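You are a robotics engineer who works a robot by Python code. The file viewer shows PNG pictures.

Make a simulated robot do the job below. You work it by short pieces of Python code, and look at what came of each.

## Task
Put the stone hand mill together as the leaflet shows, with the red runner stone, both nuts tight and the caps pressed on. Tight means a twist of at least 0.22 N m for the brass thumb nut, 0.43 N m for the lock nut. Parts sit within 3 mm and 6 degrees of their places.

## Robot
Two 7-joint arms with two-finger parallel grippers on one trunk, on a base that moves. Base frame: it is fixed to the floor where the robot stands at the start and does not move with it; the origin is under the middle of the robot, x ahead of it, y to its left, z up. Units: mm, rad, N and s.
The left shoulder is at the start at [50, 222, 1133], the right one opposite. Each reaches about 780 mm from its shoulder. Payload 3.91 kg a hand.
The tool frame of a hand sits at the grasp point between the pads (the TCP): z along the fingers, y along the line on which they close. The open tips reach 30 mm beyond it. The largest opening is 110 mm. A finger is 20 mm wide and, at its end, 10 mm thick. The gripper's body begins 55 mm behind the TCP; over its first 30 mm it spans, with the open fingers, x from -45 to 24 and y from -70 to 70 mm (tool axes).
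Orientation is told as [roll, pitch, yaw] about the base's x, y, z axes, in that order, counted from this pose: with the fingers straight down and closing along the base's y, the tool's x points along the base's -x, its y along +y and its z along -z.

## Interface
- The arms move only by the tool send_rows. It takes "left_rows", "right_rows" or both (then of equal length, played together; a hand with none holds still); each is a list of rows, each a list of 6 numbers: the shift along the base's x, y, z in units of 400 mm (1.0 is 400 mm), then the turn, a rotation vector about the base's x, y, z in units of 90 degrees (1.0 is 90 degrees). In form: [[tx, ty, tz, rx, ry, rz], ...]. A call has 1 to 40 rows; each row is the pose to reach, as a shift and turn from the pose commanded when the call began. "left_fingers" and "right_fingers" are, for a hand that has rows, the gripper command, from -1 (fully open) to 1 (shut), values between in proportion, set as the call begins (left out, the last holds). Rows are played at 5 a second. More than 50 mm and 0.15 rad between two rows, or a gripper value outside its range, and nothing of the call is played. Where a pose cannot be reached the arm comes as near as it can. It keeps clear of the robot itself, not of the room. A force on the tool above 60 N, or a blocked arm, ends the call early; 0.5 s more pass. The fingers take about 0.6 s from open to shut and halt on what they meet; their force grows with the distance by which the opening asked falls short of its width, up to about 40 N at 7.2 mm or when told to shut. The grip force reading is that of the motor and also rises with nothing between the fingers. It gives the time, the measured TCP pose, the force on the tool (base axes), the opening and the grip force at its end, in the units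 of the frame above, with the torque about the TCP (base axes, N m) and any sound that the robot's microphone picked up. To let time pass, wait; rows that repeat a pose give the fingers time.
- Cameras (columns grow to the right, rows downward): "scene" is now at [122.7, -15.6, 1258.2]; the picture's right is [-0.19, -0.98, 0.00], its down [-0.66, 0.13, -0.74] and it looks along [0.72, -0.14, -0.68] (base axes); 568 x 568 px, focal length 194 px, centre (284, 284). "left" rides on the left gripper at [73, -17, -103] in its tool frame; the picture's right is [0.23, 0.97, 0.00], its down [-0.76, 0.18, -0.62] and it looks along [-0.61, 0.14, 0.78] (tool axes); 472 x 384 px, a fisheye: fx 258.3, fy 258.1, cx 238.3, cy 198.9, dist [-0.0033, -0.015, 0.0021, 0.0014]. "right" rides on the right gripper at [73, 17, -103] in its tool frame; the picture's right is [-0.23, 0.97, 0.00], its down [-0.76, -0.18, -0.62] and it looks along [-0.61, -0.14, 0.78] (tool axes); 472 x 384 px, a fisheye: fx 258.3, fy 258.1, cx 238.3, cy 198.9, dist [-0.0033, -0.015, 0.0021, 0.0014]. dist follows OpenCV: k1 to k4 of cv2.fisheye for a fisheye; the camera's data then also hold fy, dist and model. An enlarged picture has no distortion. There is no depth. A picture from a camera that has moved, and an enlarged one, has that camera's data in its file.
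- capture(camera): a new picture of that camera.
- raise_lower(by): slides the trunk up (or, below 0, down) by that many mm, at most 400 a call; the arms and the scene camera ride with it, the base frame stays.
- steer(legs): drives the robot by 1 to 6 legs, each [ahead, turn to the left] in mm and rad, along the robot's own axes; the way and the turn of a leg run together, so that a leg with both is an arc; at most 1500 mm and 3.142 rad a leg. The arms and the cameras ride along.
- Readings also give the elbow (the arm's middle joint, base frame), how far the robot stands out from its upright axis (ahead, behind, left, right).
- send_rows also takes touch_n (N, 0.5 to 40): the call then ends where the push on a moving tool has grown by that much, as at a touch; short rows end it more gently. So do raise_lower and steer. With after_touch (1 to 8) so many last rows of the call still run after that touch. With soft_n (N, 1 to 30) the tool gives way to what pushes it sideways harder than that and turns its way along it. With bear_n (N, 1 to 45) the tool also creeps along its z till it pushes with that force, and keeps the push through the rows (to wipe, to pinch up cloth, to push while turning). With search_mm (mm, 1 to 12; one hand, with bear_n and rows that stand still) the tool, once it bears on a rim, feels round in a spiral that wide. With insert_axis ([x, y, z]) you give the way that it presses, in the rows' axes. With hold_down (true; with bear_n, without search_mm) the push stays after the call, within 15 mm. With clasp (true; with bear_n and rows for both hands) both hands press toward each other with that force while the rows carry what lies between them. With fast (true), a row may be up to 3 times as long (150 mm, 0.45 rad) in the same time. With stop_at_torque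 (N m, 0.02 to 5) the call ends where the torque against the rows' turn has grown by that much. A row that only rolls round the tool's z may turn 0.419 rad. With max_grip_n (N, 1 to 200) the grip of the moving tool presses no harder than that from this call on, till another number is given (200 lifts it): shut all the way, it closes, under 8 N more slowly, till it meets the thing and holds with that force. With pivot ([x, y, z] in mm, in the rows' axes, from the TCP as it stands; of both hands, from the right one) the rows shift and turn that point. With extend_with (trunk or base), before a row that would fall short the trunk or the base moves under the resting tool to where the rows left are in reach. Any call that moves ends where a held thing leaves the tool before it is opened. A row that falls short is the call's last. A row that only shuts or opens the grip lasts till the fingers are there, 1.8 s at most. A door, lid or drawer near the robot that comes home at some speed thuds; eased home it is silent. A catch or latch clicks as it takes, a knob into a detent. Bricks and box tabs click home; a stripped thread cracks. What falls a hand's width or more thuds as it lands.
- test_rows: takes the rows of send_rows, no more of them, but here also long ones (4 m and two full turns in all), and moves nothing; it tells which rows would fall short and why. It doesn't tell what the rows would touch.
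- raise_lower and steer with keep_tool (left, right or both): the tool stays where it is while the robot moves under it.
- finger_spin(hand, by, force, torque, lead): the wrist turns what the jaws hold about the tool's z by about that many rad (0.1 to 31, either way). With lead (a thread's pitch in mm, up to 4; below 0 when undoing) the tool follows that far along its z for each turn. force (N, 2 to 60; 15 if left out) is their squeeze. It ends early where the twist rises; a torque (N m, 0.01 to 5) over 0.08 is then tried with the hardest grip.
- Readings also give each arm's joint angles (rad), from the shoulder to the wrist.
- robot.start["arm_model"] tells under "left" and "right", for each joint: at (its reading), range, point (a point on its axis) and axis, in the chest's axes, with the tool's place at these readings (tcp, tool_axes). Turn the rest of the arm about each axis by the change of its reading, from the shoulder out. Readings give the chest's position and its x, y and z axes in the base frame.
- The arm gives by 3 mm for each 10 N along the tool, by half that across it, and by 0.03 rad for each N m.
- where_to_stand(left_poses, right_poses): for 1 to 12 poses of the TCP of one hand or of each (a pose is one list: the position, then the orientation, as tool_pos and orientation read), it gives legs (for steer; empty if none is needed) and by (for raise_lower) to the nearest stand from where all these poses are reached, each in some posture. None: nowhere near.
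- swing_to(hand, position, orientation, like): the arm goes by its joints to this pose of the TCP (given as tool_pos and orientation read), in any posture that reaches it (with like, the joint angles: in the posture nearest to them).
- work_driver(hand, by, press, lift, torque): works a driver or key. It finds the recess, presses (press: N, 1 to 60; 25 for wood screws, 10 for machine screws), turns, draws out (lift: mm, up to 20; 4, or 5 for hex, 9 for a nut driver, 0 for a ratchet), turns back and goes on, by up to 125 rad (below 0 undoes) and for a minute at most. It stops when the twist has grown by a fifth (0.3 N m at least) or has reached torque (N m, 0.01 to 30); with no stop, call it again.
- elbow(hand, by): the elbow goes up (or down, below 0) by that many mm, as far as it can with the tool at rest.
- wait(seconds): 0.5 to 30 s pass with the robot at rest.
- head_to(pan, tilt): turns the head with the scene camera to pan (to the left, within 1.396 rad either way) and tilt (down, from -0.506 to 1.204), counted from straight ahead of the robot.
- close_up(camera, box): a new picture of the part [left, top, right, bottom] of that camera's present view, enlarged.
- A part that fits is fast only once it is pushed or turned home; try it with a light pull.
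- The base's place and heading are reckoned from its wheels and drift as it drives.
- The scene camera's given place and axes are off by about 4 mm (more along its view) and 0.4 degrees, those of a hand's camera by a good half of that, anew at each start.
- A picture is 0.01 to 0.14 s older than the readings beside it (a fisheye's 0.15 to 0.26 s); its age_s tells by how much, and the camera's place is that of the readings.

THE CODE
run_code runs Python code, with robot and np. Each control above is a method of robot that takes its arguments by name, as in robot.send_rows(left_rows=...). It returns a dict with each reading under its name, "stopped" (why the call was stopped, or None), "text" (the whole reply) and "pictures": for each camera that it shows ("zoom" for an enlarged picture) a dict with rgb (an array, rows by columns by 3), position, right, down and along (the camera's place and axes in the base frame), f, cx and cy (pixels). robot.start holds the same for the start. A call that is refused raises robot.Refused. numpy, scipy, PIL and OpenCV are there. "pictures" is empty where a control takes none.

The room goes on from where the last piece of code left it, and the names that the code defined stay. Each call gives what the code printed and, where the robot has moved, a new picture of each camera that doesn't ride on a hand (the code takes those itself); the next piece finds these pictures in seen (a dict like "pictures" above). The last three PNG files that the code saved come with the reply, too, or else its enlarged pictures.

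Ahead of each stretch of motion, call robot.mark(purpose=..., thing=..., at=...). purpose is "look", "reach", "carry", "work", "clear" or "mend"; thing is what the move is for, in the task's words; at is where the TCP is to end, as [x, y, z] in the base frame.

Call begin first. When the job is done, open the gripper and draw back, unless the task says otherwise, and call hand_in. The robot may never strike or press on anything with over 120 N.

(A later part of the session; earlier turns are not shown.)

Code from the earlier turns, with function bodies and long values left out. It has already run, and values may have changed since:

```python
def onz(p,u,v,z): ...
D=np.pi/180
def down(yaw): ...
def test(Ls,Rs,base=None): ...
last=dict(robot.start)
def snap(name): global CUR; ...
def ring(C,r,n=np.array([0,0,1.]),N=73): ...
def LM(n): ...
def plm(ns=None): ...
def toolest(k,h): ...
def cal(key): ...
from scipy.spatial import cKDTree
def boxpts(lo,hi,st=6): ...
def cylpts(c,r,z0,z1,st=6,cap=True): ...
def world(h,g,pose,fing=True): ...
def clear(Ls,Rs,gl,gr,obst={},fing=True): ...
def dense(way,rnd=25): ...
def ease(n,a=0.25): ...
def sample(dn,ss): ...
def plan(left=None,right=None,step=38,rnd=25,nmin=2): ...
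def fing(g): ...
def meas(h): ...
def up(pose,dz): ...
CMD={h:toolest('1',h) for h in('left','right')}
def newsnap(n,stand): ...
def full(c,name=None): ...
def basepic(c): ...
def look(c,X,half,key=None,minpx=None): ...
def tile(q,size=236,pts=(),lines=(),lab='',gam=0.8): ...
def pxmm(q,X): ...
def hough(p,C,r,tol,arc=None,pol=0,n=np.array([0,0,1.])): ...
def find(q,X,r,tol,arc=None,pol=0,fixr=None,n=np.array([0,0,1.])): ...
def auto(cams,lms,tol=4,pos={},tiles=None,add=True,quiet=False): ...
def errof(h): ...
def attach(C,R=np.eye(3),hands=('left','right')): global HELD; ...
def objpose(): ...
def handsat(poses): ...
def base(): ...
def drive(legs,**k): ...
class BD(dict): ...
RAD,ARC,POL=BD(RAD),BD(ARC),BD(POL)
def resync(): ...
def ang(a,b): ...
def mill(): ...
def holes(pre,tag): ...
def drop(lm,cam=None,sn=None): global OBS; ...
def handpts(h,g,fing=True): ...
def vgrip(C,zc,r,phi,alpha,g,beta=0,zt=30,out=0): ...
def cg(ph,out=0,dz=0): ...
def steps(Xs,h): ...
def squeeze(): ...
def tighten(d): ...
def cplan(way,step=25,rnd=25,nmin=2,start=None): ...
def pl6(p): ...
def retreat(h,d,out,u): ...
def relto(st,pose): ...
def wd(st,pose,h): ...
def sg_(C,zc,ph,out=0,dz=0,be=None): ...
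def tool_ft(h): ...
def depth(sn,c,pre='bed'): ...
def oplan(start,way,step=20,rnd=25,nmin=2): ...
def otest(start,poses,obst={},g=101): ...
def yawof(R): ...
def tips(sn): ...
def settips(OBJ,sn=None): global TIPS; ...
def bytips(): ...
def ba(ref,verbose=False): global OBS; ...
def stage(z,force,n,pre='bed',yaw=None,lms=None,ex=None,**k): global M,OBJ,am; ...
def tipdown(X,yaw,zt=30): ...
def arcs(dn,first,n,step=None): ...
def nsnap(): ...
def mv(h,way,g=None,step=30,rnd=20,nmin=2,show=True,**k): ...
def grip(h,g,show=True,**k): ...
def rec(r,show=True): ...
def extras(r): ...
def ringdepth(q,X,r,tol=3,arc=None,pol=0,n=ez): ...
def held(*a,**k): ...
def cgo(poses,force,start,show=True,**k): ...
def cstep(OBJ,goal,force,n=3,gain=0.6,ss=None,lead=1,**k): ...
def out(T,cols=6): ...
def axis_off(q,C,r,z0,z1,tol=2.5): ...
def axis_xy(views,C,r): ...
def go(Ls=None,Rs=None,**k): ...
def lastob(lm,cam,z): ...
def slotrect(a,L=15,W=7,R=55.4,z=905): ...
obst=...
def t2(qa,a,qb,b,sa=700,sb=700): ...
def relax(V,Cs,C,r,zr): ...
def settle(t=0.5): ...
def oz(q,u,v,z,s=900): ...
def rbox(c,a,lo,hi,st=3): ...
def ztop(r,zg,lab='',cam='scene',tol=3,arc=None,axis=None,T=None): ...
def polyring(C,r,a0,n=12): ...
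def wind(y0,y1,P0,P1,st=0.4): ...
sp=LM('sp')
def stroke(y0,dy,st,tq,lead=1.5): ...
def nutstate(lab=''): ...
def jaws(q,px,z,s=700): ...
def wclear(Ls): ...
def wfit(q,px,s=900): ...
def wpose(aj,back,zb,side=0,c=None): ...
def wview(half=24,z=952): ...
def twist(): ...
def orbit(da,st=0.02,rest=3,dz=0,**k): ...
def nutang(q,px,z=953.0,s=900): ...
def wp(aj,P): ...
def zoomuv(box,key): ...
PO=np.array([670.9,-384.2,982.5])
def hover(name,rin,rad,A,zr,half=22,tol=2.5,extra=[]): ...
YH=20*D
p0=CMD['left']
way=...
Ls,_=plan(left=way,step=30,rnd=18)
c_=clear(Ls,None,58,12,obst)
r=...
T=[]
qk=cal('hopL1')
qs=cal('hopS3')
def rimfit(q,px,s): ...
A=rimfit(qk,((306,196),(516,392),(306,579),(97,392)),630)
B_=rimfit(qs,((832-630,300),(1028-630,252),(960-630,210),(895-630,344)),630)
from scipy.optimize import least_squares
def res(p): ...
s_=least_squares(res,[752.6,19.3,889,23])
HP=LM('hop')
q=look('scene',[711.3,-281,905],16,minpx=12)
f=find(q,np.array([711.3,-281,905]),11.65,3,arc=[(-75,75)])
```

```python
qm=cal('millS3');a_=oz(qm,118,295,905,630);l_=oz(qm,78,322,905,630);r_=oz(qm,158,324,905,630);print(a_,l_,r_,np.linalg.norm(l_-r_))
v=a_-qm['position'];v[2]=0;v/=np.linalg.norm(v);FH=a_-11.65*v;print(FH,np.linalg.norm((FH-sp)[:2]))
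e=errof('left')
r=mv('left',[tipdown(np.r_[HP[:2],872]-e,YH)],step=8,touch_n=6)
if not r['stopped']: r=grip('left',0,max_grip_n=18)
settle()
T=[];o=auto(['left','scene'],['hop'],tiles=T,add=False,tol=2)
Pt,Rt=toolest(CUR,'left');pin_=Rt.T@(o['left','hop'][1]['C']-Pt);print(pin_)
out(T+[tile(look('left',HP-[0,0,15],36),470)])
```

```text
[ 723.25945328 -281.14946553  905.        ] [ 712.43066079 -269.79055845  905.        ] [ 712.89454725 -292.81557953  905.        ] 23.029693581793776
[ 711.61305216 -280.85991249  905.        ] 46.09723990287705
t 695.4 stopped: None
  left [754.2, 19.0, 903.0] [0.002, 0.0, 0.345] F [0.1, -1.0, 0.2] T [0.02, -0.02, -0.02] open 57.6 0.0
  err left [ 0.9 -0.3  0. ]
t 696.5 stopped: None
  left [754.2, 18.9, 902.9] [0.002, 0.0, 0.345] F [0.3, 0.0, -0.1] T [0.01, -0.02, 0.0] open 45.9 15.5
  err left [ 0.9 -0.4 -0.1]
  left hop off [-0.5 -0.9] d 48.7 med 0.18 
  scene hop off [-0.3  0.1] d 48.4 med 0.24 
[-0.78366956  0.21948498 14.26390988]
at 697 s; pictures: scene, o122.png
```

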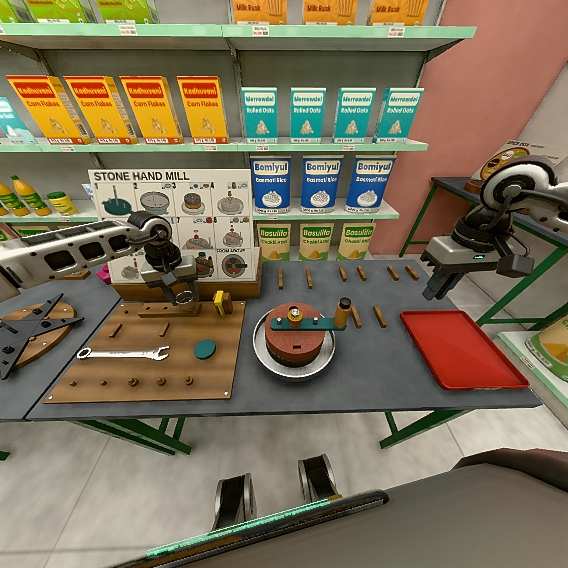

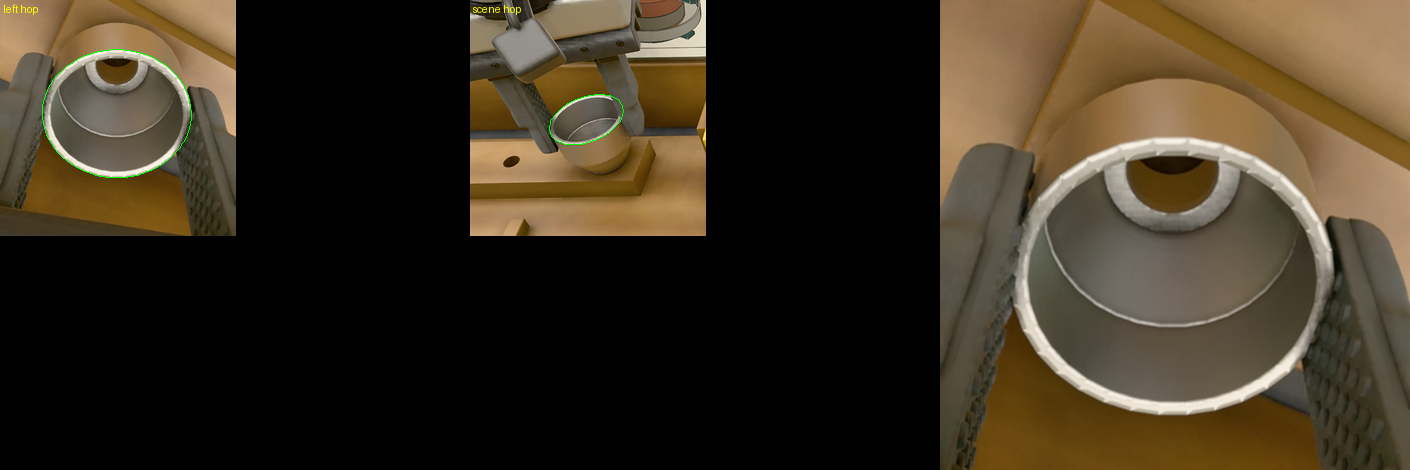

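```python
Y35=35*D;FH=np.array([711.7,-281.1,905.]);p0=CMD['left']
tg=(np.r_[FH[0],FH[1],976]-down(Y35)@pin_,down(Y35))
way=[up(p0,[-1,0,95]),(np.array([722,-150,1018.]),down(29*D)),(np.r_[FH[0]+4,FH[1]+22,1008.],down(Y35)),tg]
Ls,_=plan(left=way,step=28,rnd=22);ob2={k:v for k,v in obst.items() if k!='hop'};print(len(Ls),test(Ls,None,CMD),clear(Ls,None,47,12,ob2))
hp=np.vstack([cylpts([0,0,0],24.2,-25,0,4),cylpts([0,0,0],19,-36,-25,4),cylpts([0,0,0],14,-44,-36,3),cylpts([0,0,0],11.5,-61,-44,3)])
print({n:round(min(cKDTree(Tp).query(hp+P+R@pin_)[0].min() for P,R in Ls),1) for n,Tp in ob2.items()})
print(clear([up(tg,-28)],None,58,12,ob2))
robot.mark(purpose='carry',thing='hopper',at=[FH[0],FH[1],963])
r=go(Ls,None);settle();basepic('left')
Pt,Rt=toolest(CUR,'left');Xt=Pt+Rt@pin_;print(Xt-FH)
V={c:look(c,np.r_[FH[:2],930],38) for c in('scene','left')}
L=[ring(FH,11.65),ring(Xt,24.2),ring(Xt-[0,0,43],12.7),ring(Xt-[0,0,57],11)]
out([tile(V[c],900,lines=L) for c in V],2)
```

```text
19 every row is in reach {'hands': (151.7, 18), 'L-sp': (22.7, 18), 'L-post': (71.1, 18), 'L-leaf': (37.9, 0), 'L-sweep': (40.0, 0), 'L-lid': (114.5, 0), 'L-pegT': (180.4, 0), 'L-pegB': (204.4, 0), 'L-pegN': (241.3, 0), 'L-mill': (18.7, 18)}
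{'sp': np.float64(16.0), 'post': np.float64(72.8), 'leaf': np.float64(32.4), 'sweep': np.float64(27.0), 'lid': np.float64(103.9), 'pegT': np.float64(179.9), 'pegB': np.float64(209.9), 'pegN': np.float64(249.9), 'mill': np.float64(9.4)}
{'hands': (151.7, 0), 'L-sp': (23.0, 0), 'L-post': (63.6, 0), 'L-leaf': (149.6, 0), 'L-sweep': (155.1, 0), 'L-lid': (187.4, 0), 'L-pegT': (349.1, 0), 'L-pegB': (410.2, 0), 'L-pegN': (470.5, 0), 'L-mill': (11.9, 0)}
t 701.2 stopped: None
  left [711.0, -281.5, 989.2] [-0.002, 0.0, 0.608] F [-0.4, -0.6, -0.5] T [0.03, 0.01, 0.01] open 45.9 15.6
  err left [-0.2  0.2 -1.1]
[-0.34111072 -0.16175412 70.33624974]
at 702 s; pictures: scene, o123.png
```

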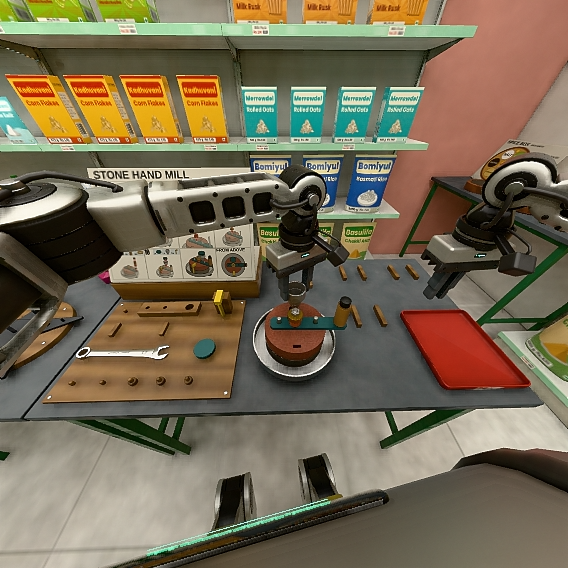

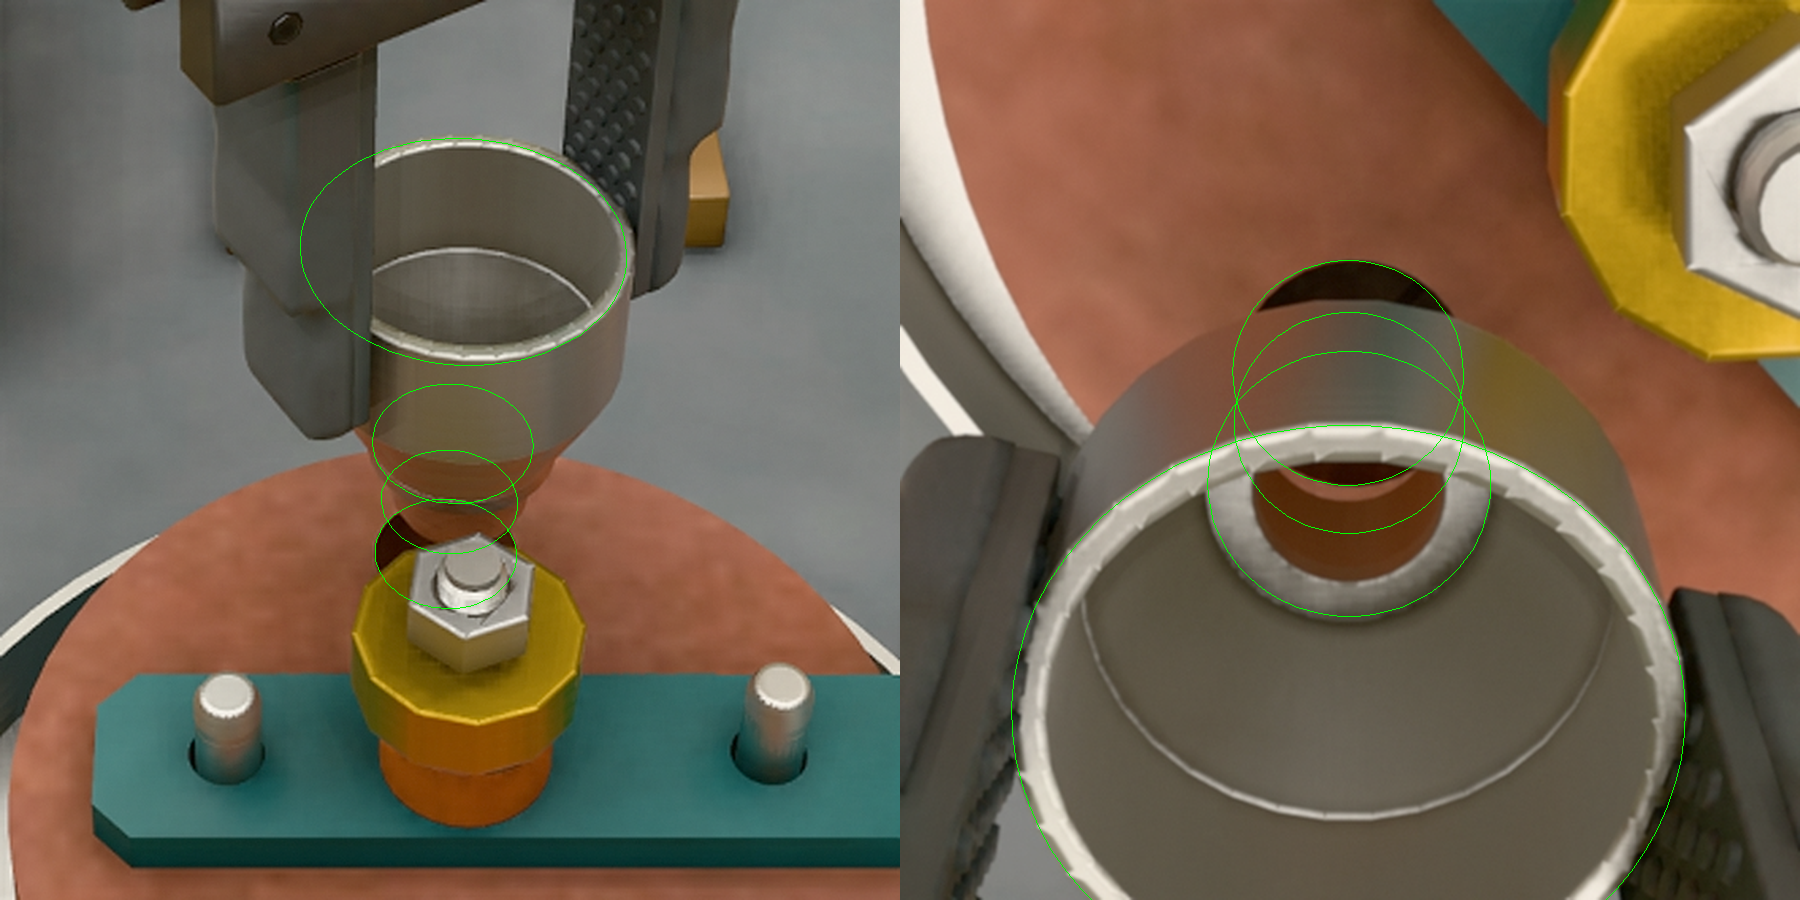

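```python
p0=CMD['left']
r=mv('left',[up(p0,[0.4,0.9,-4]),up(p0,[0.4,0.9,-33])],step=4,rnd=2,touch_n=6)
print(CMD['left'][0],p0[0]);settle();basepic('left')
Pt,Rt=toolest(CUR,'left');Xt=Pt+Rt@pin_;print(Xt-FH)
out([tile(look(c,np.r_[FH[:2],930],38),700,lines=[ring(Xt,24.2)]) for c in('scene','left')],2)
```

```text
t 704.4 stopped: stopped in row 11 (left hand): the force on the tool changed by as much as was asked; the commanded pose now lies on the row's line, as far along as the tool got
  left [711.8, -280.9, 961.9] [-0.002, -0.002, 0.608] F [0.3, -0.7, 0.8] T [0.02, -0.04, 0.01] open 45.9 15.0
  >> stopped in row 11 (left hand): the force on the tool changed by as much as was asked; the commanded pose now lies on the row's line, as far along as the tool got
  err left [ 0.2 -0.1  4.6]
[ 711.58394689 -280.82928597  961.87359928] [ 711.18394689 -281.72928597  990.26390988]
[ 0.69891794  0.25931369 42.71976885]
at 705 s; pictures: scene, o124.png
```

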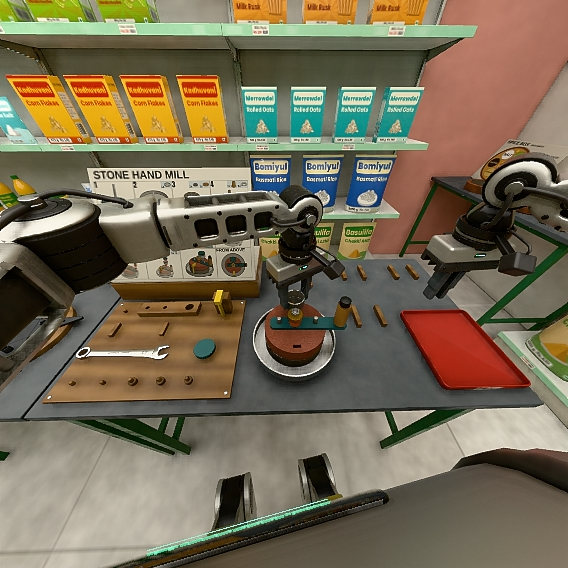

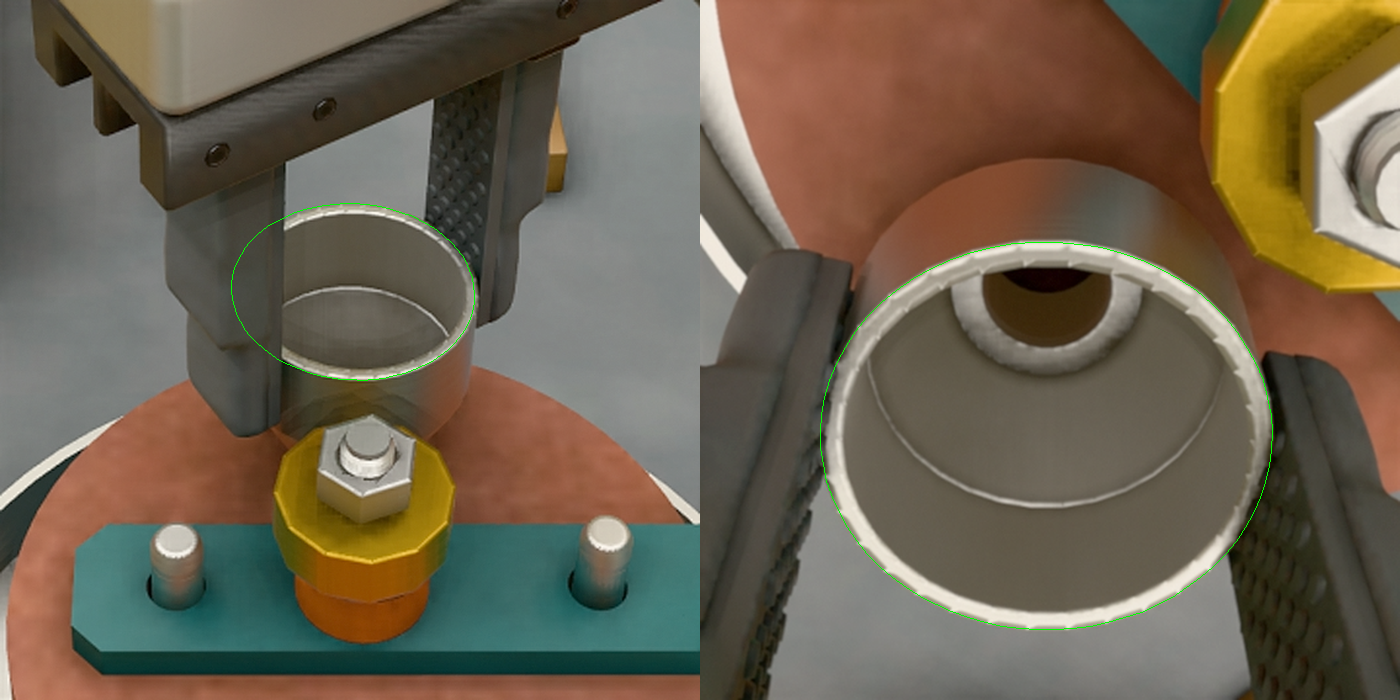

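```python
robot.mark(purpose='clear',thing='hopper',at=[712,-281,1005])
r=grip('left',61)
obst['hop']=cylpts(FH,24.2,925,948,3);obst['block']=rbox([735.5,-7.1],4.3*D,[0,0,827],[40,170,845],4)
LD=LM('lid');print(LD);LD=np.array([631.5,-66.6,842.]);p0=CMD['left']
way=[up(p0,46),(np.array([668,-160,1000.]),down(Y35)),(np.r_[LD[0]+4,LD[1]-10,930],down(Y35)),tipdown([LD[0],LD[1],856],Y35)]
Ls,_=plan(left=way,step=28,rnd=18);c_=clear(Ls,None,61,12,obst);print(len(Ls),test(Ls,None,CMD),c_)
if min(v[0] for v in c_.values())>5:
    robot.mark(purpose='reach',thing='teal lid',at=[LD[0],LD[1],864])
    r=go(Ls,None);settle()
    qk=look('left',LD-[0,0,5],36,key='lidL1');qs=look('scene',LD-[0,0,5],36,key='lidS3');qm=look('scene',np.r_[FH[:2],935],40,key='millS4')
    out([tile(q,630) for q in(qk,qs,qm) if q])
```

```text
t 705.5 stopped: None
  left [711.9, -280.8, 961.8] [-0.002, 0.0, 0.608] F [-0.8, -1.1, -0.2] T [0.02, -0.02, 0.03] open 60.9 0.1
  err left [ 0.3  0.  -0.1]
[631.3692081  -66.99564443 842.77190992]
15 every row is in reach {'hands': (152.5, 0), 'L-sp': (24.3, 0), 'L-post': (67.1, 0), 'L-leaf': (126.8, 14), 'L-hop': (6.1, 0), 'L-sweep': (41.8, 14), 'L-lid': (15.0, 14), 'L-pegT': (108.9, 14), 'L-pegB': (167.6, 14), 'L-pegN': (228.6, 14), 'L-mill': (13.2, 0), 'L-block': (111.6, 14)}
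t 709.0 stopped: None
  left [630.9, -66.2, 886.5] [-0.002, 0.0, 0.608] F [0.3, 1.2, -0.3] T [0.02, 0.0, -0.02] open 60.9 0.1
  err left [-0.6  0.4  0.5]
at 709 s; pictures: scene, o125.png
```

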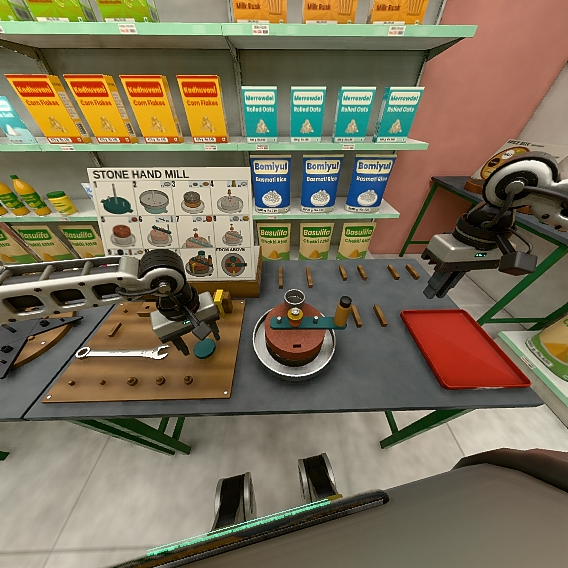

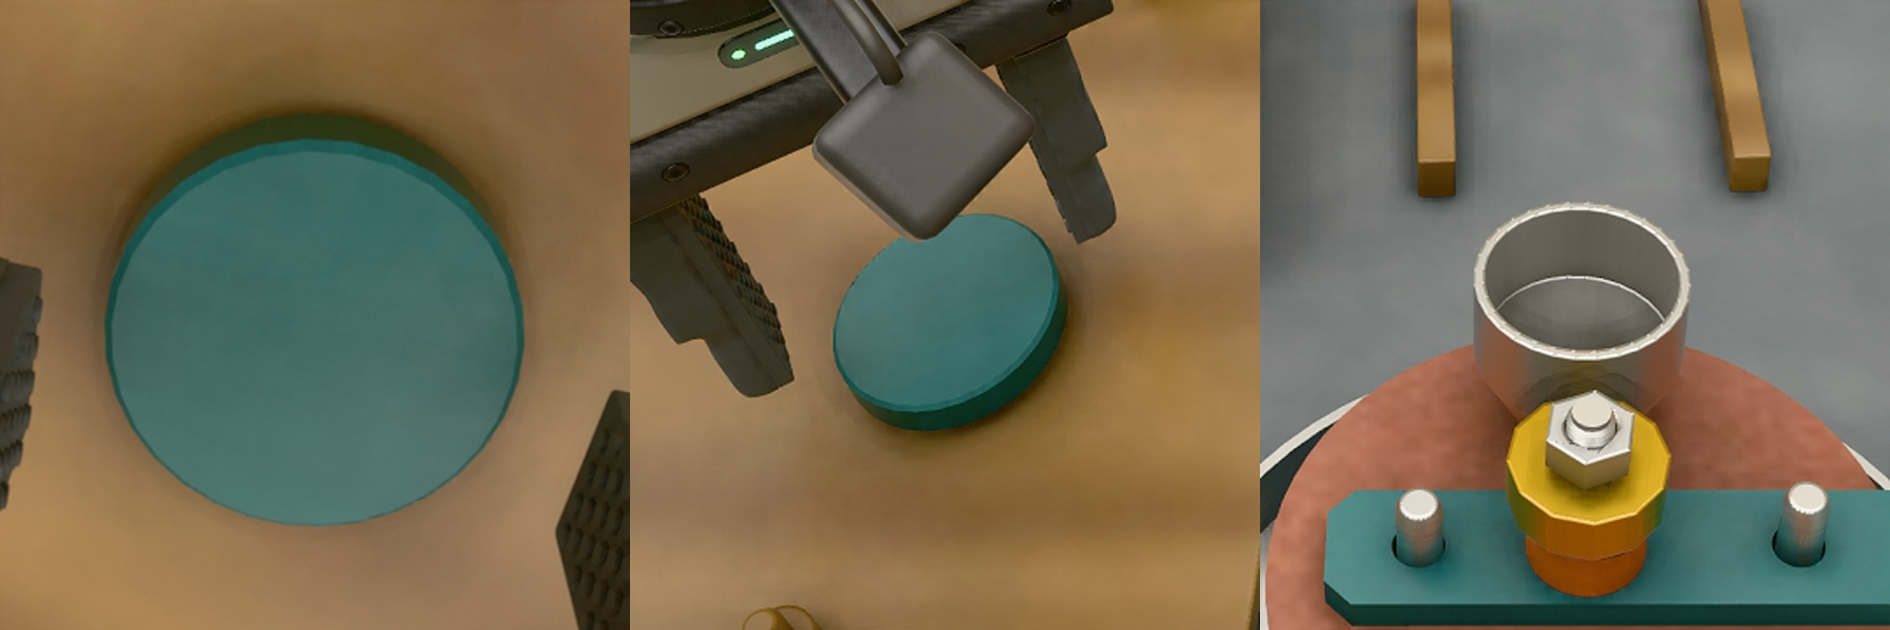

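```python
qk=cal('lidL1');qs=cal('lidS3');qm=cal('millS4')
A=rimfit(qk,((315,139),(524,335),(315,526),(106,335)),630);B_=rimfit(qs,((833-630,340),(1060-630,285),(980-630,213),(915-630,412)),630)
s_=least_squares(res,[631.5,-66.6,842,25]);print(s_.x,np.round(s_.fun,2));LD=s_.x[:3];RL_=s_.x[3]
for z in(831,833,835): print(z,np.linalg.norm((oz(qk,315,112,z,630)-LD)[:2]).round(2))
f=find(qm,np.r_[FH[:2],947.8],24.2,2);print(f['C'],f['r'],f['med']);HC=f['C'].copy()
e=errof('left');print(e)
r=mv('left',[tipdown(np.r_[LD[:2],834.8]-e,Y35)],step=7,touch_n=6)
if not r['stopped']: r=grip('left',0,max_grip_n=200)
settle();q=look('left',LD,36);f=find(q,LD,RL_,2);Pt,Rt=toolest(CUR,'left');lin=Rt.T@(f['C']-Pt);print(lin,f['r'],f['med'])
out([tile(q,600),tile(qm,600)])
```

```text
[631.76530512 -66.93829499 841.03484462  25.08478302] [-0.    0.16  0.12 -0.31 -0.18  0.26  0.03 -0.08]
831 24.85
833 25.47
835 26.08
[ 711.83827962 -281.72470786  947.8       ] 23.77768830067447 0.269755515075469
[-0.50266044 -0.41022622 -0.18226402]
t 710.8 stopped: None
  left [631.3, -65.9, 863.8] [-0.002, 0.0, 0.608] F [0.4, -0.6, 0.1] T [0.0, 0.01, 0.01] open 60.9 0.0
  err left [-1.   0.6 -1.2]
t 711.8 stopped: None
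  left [630.9, -65.9, 863.6] [-0.002, 0.0, 0.608] F [0.0, 0.7, 0.3] T [-0.03, -0.03, -0.02] open 48.0 39.1
  err left [-1.4  0.6 -1.4]
[ 1.11985477  0.03707031 22.83484002] 25.036922007192548 0.16633409012634787
at 712 s; pictures: scene, o126.png
```

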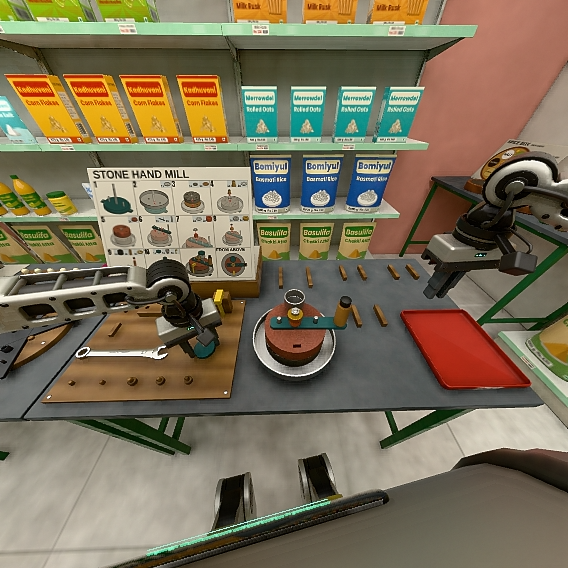

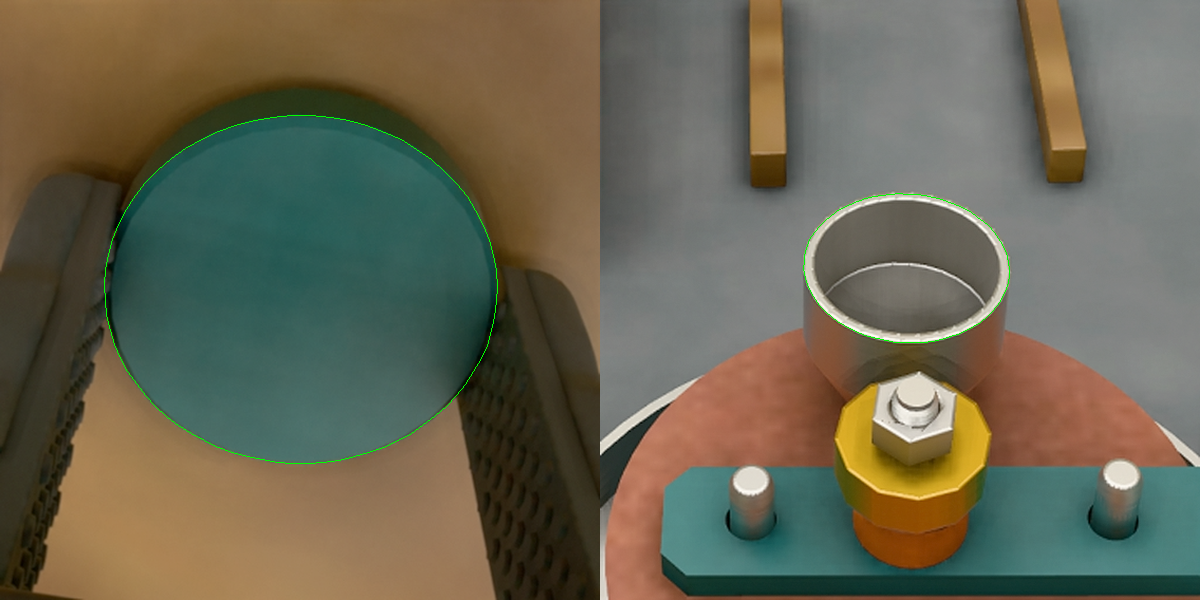

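```python
del obst['lid'];p0=CMD['left']
tg=(np.r_[HC[0]+0.3,HC[1]+0.4,968.5]-down(Y35)@lin,down(Y35))
way=[up(p0,70),(np.array([680,-165,1000.]),down(Y35)),(np.r_[HC[0]-2,HC[1]+25,1005.],down(Y35)),tg]
Ls,_=plan(left=way,step=26,rnd=22);print(len(Ls),test(Ls,None,CMD),clear(Ls,None,48,12,obst))
lp=cylpts([0,0,0],25,-14,1,4);print({n:round(min(cKDTree(Tp).query(lp+P+R@lin)[0].min() for P,R in Ls),1) for n,Tp in obst.items()})
robot.mark(purpose='carry',thing='teal lid',at=[HC[0],HC[1],980])
r=go(Ls,None);settle();basepic('left')
Pt,Rt=toolest(CUR,'left');Xt=Pt+Rt@lin;print(Xt-HC)
V={c:look(c,np.r_[HC[:2],955],36) for c in('scene','left')}
L=[ring(HC,24),ring(HC-[0,0,22],24),ring(Xt,25.05),ring(Xt-[0,0,9],25.05)]
out([tile(V[c],900,lines=L) for c in V],2)
```

```text
16 every row is in reach {'hands': (152.4, 15), 'L-sp': (24.9, 15), 'L-post': (73.1, 15), 'L-leaf': (120.6, 0), 'L-hop': (13.3, 15), 'L-sweep': (29.8, 0), 'L-pegT': (111.3, 0), 'L-pegB': (171.1, 0), 'L-pegN': (225.5, 0), 'L-mill': (20.9, 15), 'L-block': (109.0, 0)}
{'sp': np.float64(15.6), 'post': np.float64(71.9), 'leaf': np.float64(133.4), 'hop': np.float64(6.5), 'sweep': np.float64(55.0), 'pegT': np.float64(122.7), 'pegB': np.float64(185.5), 'pegN': np.float64(247.8), 'mill': np.float64(11.5), 'block': np.float64(95.3)}
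t 715.9 stopped: None
  left [713.6, -279.1, 991.3] [0.0, 0.0, 0.608] F [-0.2, 0.1, -0.8] T [0.02, 0.0, 0.04] open 48.0 40.1
  err left [ 0.5  1.6 -0. ]
[ 1.07194756  0.59571367 20.85689145]
at 716 s; pictures: scene, o127.png
```

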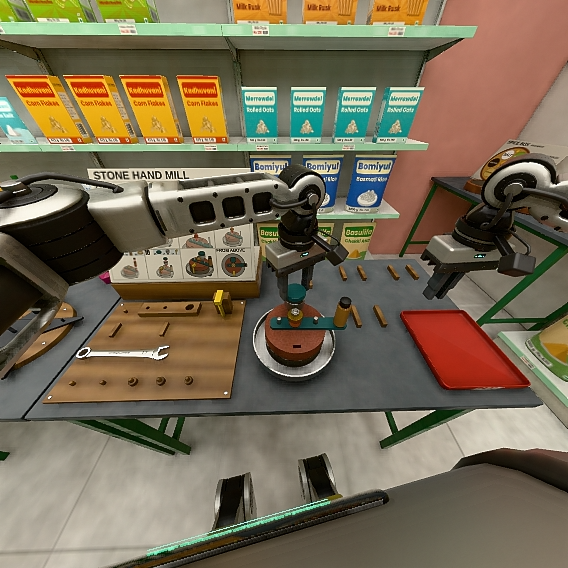

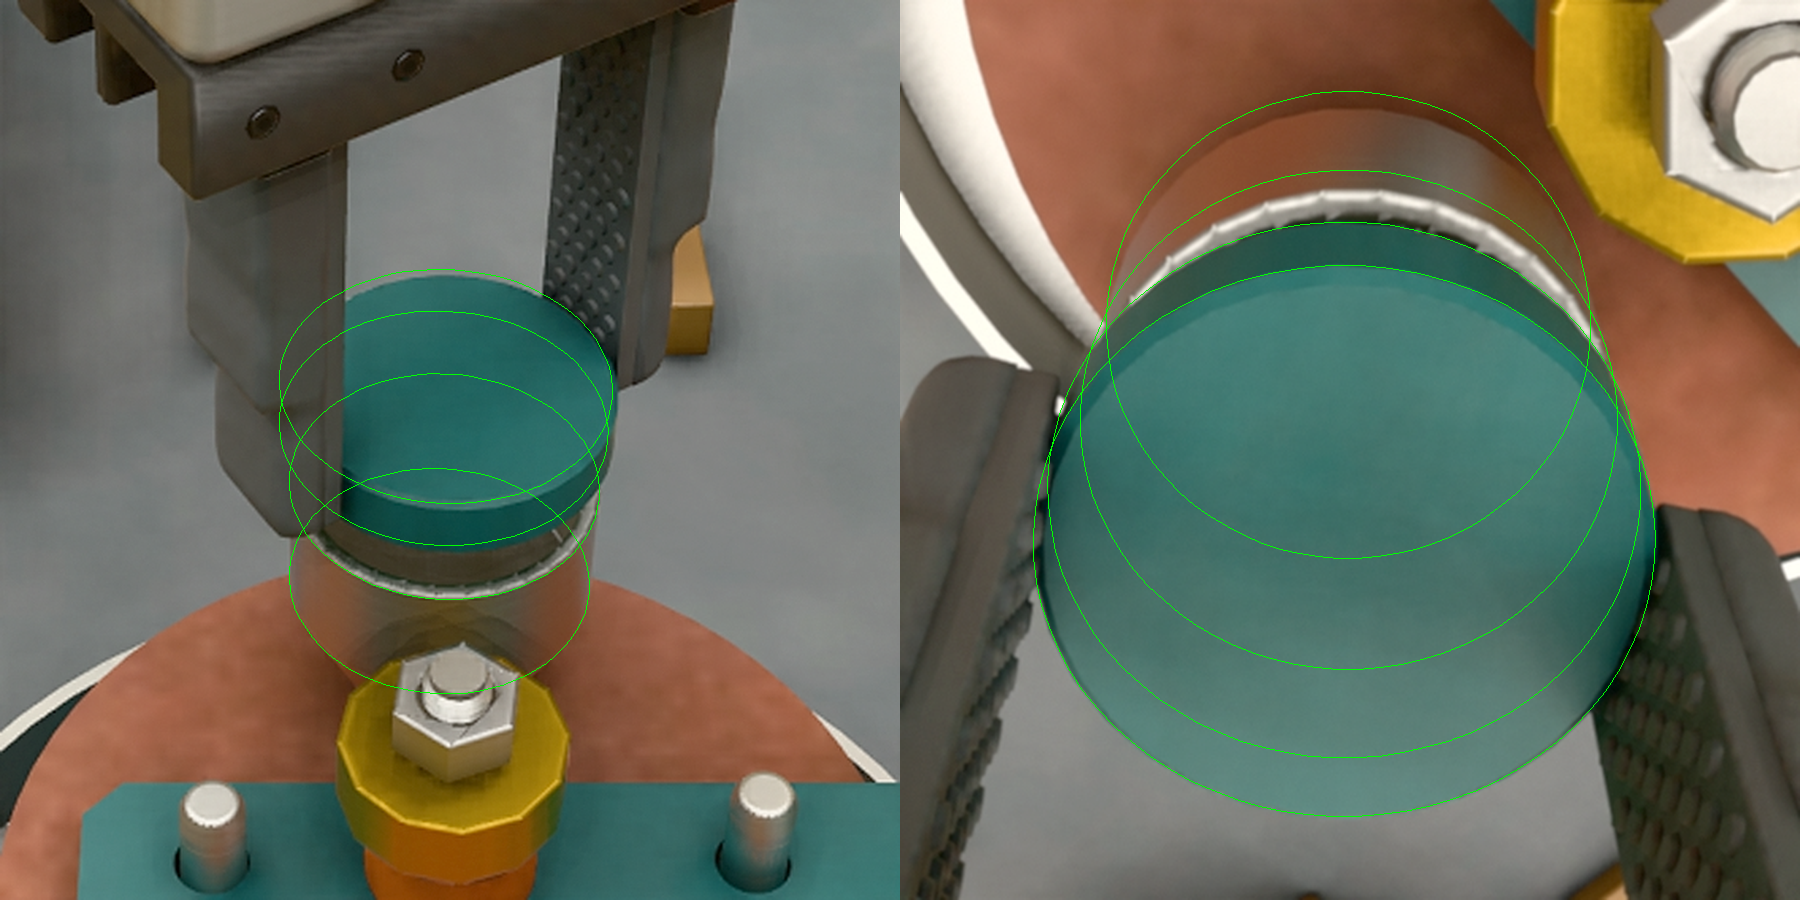

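```python
p0=CMD['left']
r=mv('left',[up(p0,[-0.4,0.4,-2]),up(p0,[-0.4,0.4,-14])],step=2.5,rnd=1.5,touch_n=6)
print(CMD['left'][0],p0[0]);settle();basepic('left');print(last['left_mean force'])
Pt,Rt=toolest(CUR,'left');Xt=Pt+Rt@lin;print(Xt-HC)
out([tile(look(c,np.r_[HC[:2],952],34),800,lines=[ring(HC,24)]) for c in('scene','left')],2)
```

```text
t 718.8 stopped: stopped in row 8 (left hand): the force on the tool changed by as much as was asked; the commanded pose now lies on the row's line, as far along as the tool got
  left [712.2, -280.4, 980.2] [-0.002, 0.0, 0.608] F [-0.3, 0.4, 0.6] T [-0.03, 0.01, 0.03] open 48.0 40.2
  >> stopped in row 8 (left hand): the force on the tool changed by as much as was asked; the commanded pose now lies on the row's line, as far along as the tool got
  err left [-0.5 -0.1  2.9]
[ 712.6768736  -280.31275178  980.19632582] [ 713.0768736  -280.71275178  991.33484002]
[-0.12, 0.14, 0.22]
[-0.15744808  0.33289385 10.17729344]
at 719 s; pictures: scene, o128.png
```

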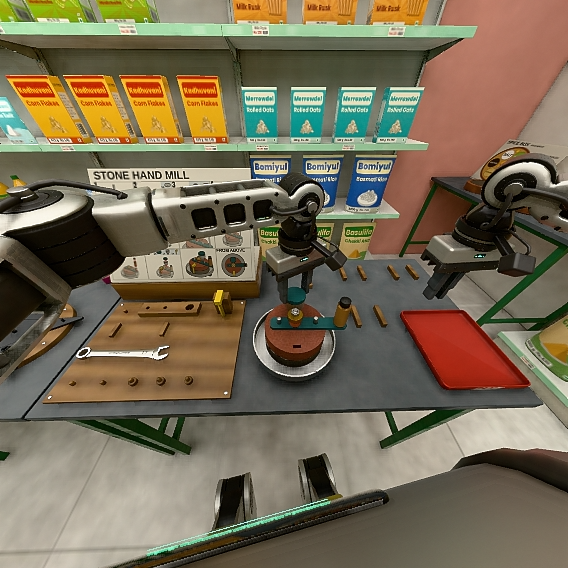

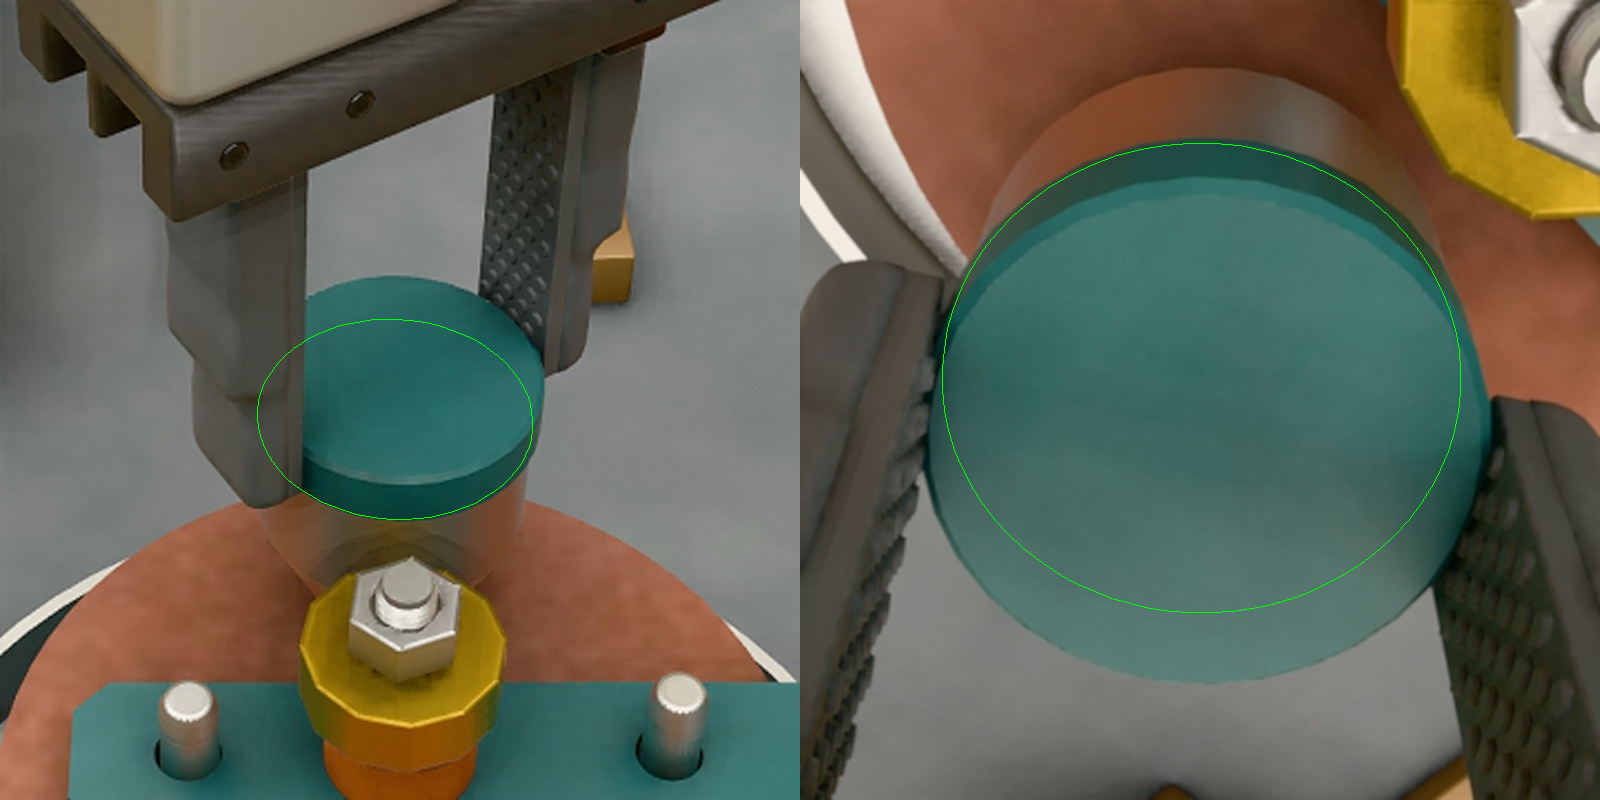

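```python
robot.mark(purpose='work',thing='teal lid',at=[712.4,-280.4,979])
p0=CMD['left'];Ls=[up(p0,-k) for k in(1.5,3,4.5,6,7.5,9,9,9)]
r=go(Ls,None);print(last['left_mean force']);settle();basepic('left')
Pt,Rt=toolest(CUR,'left');Xt=Pt+Rt@lin;print(Xt-HC)
out([tile(look(c,np.r_[HC[:2],952],34),800,lines=[ring(HC,24)]) for c in('scene','left')],2)
```

```text
t 720.9 stopped: None
  left [712.3, -280.3, 980.0] [0.0, 0.0, 0.608] F [0.0, 0.4, 18.8] T [0.13, 0.22, 0.0] open 48.0 40.1
  >> heard: snap
  err left [-0.4  0.   8.8]
[-0.12, 1.02, 18.7]
[-0.11261391  0.45777456  9.98702445]
at 721 s; pictures: scene, o129.png
```

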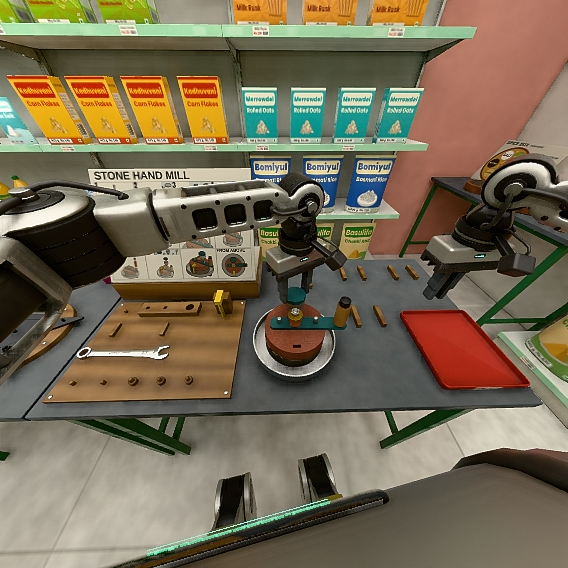

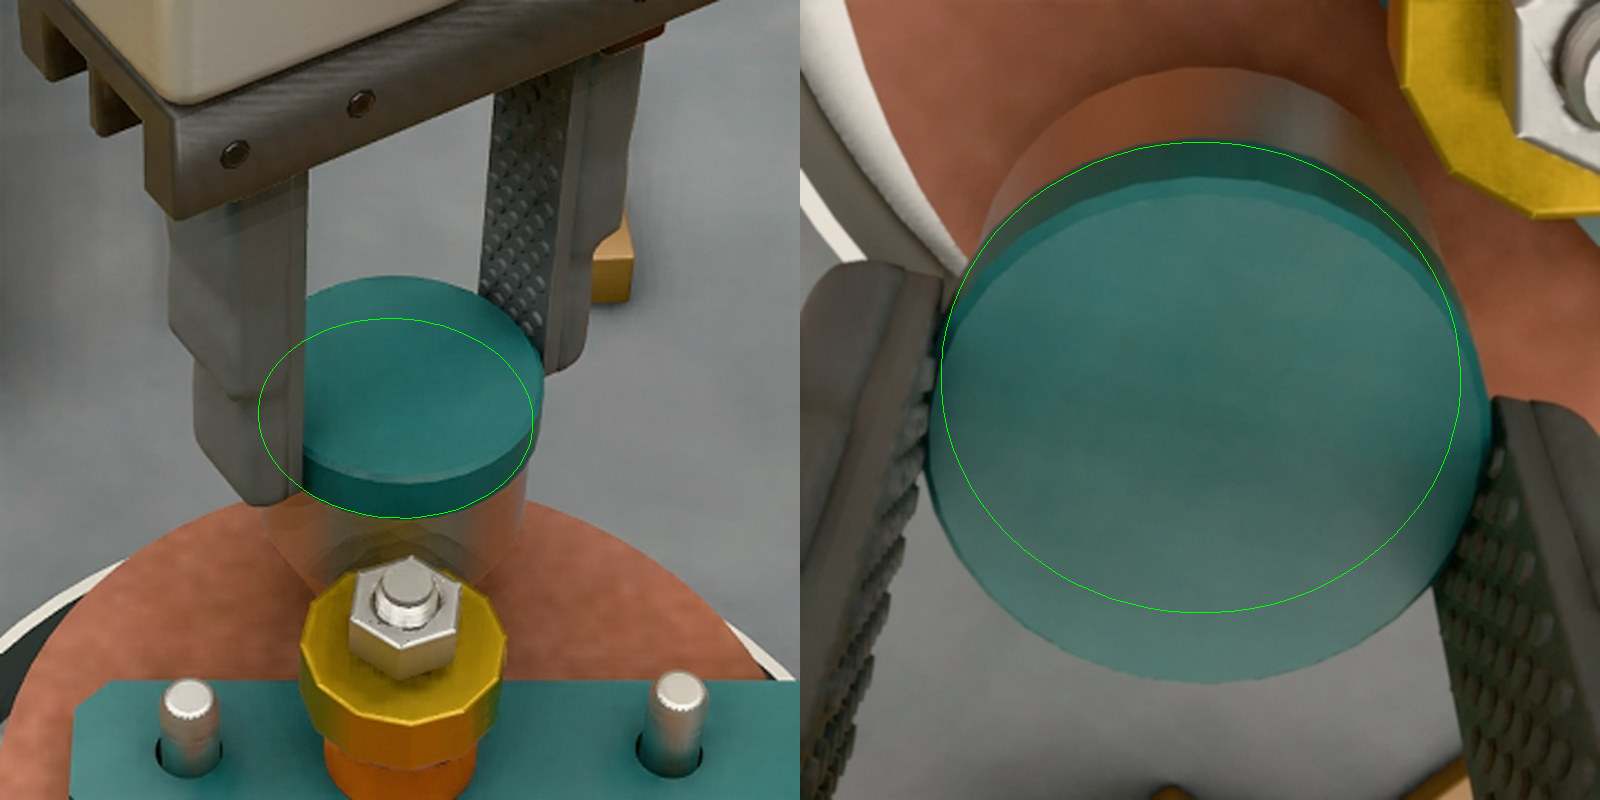

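```python
p0=CMD['left'];r=go([up(p0,k) for k in(3,6,8.8)],None);print(last['left_ft_force'])
robot.mark(purpose='clear',thing='teal lid',at=[712,-280,1010])
r=grip('left',61)
obst['hop']=cylpts(FH,25,925,959,3)
SWc=np.array([LM('sw_'+n) for n in('far right','near right','near left','far left')]);sd_=(SWc[0]+SWc[3]-SWc[1]-SWc[2]);sd_/=np.linalg.norm(sd_);asw=np.arctan2(sd_[1],sd_[0]);print(asw/D,np.arcsin(sd_[2])/D)
GS=(SWc[0]+SWc[3])/2-sd_*17;YS_=asw+np.pi;p0=CMD['left'];print(GS)
way=[up(p0,32),(np.array([725,-190,1010.]),down(110*D)),(np.r_[GS[0]-3,GS[1]-8,975],down(YS_-4*D)),tipdown([GS[0],GS[1],917],YS_)]
Ls,_=plan(left=way,step=34,rnd=14);c_=clear(Ls,None,61,12,obst);print(len(Ls),test(Ls,None,CMD),c_)
print(clear([tipdown([GS[0],GS[1],895.5],YS_)],None,30,12,obst))
print(clear([tipdown([599,-289,z],YS_) for z in(908,930,980)],None,30,12,obst),test([tipdown([599,-289,z],YS_) for z in(980,930,908)],None,CMD))
```

```text
t 722.2 stopped: None
  left [712.1, -280.1, 980.2] [0.0, 0.0, 0.608] F [0.0, 0.4, 0.9] T [0.0, -0.02, 0.03] open 48.0 40.2
  err left [-0.6  0.2  0.2]
[0.0, 0.4, 0.9]
t 722.8 stopped: None
  left [712.0, -280.1, 980.4] [0.0, 0.0, 0.608] F [-0.2, 0.5, 0.6] T [-0.04, -0.01, -0.04] open 60.7 0.1
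  err left [-0.7  0.2  0.4]
4.733973046162423 3.6604542453506848
[749.58440407 -82.41371809 905.34288457]
31 every row is in reach {'hands': (152.9, 1), 'L-sp': (25.4, 0), 'L-post': (71.3, 0), 'L-leaf': (62.7, 30), 'L-hop': (5.6, 0), 'L-sweep': (23.6, 30), 'L-pegT': (223.3, 30), 'L-pegB': (265.6, 30), 'L-pegN': (314.0, 30), 'L-mill': (18.5, 0), 'L-block': (80.3, 30)}
{'hands': (367.0, 0), 'L-sp': (143.3, 0), 'L-post': (230.5, 0), 'L-leaf': (53.9, 0), 'L-hop': (115.2, 0), 'L-sweep': (3.5, 0), 'L-pegT': (220.4, 0), 'L-pegB': (260.7, 0), 'L-pegN': (306.5, 0), 'L-mill': (104.0, 0), 'L-block': (71.8, 0)}
{'hands': (177.8, 2), 'L-sp': (50.9, 0), 'L-post': (48.4, 0), 'L-leaf': (216.5, 0), 'L-hop': (72.5, 0), 'L-sweep': (194.2, 0), 'L-pegT': (331.3, 0), 'L-pegB': (392.5, 0), 'L-pegN': (453.0, 0), 'L-mill': (3.0, 0), 'L-block': (292.3, 0)} every row is in reach
at 723 s; pictures: scene
```

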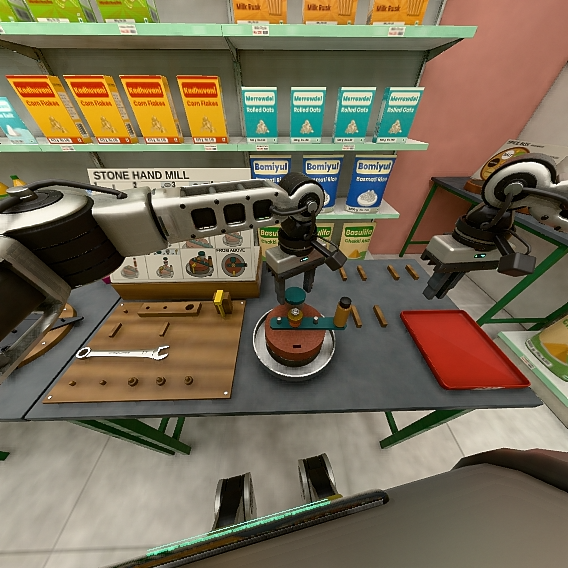

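```python
robot.mark(purpose='reach',thing='yellow sweeper',at=[GS[0],GS[1],925])
r=go(Ls,None);settle()
qk=look('left',GS-[0,0,8],30,key='swL4');qs=look('scene',GS-[0,0,12],30,key='swS4',minpx=14);qm=look('scene',[610,-289,905],13,minpx=10,key='slotS1')
out([tile(qk,630,lines=[SWc[[0,1,2,3,0]]]),tile(qs,630,lines=[SWc[[0,1,2,3,0]]]),tile(qm,630,lines=[slotrect(4.36*D,17)])])
tile(look('scene',[672,-310,930],95),900).save('b.png')
```

```text
t 729.3 stopped: None
  left [750.7, -82.8, 946.8] [0.002, 0.004, -3.06] F [0.0, -0.7, 0.3] T [0.0, -0.01, -0.01] open 60.7 0.0
  err left [ 1.1 -0.4 -0.2]
Traceback (most recent call last):
  File "code204", line 4, in <module>
    out([tile(qk,630,lines=[SWc[[0,1,2,3,0]]]),tile(qs,630,lines=[SWc[[0,1,2,3,0]]]),tile(qm,630,lines=[slotrect(4.36*D,17)])])
                                                                                                        ~~~~~~~~^^^^^^^^^^^
  File "code119", line 12, in slotrect
    return np.array([Rz(a)@np.array([-R+sx*W/2,sy*L/2,0])+c+[0,0,z] for sx,sy in((1,1),(1,-1),(-1,-1),(-1,1),(1,1))])
                     ~~~~~~~~~~~~~~~~~~~~~~~~~~~~~~~~~~~~^~
numpy._core._exceptions._UFuncNoLoopError: ufunc 'add' did not contain a loop with signature matching types (dtype('float64'), dtype('<U4')) -> None
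at 730 s; pictures: scene, 1693_zoom.png, 1695_zoom.png, 1696_zoom.png
```

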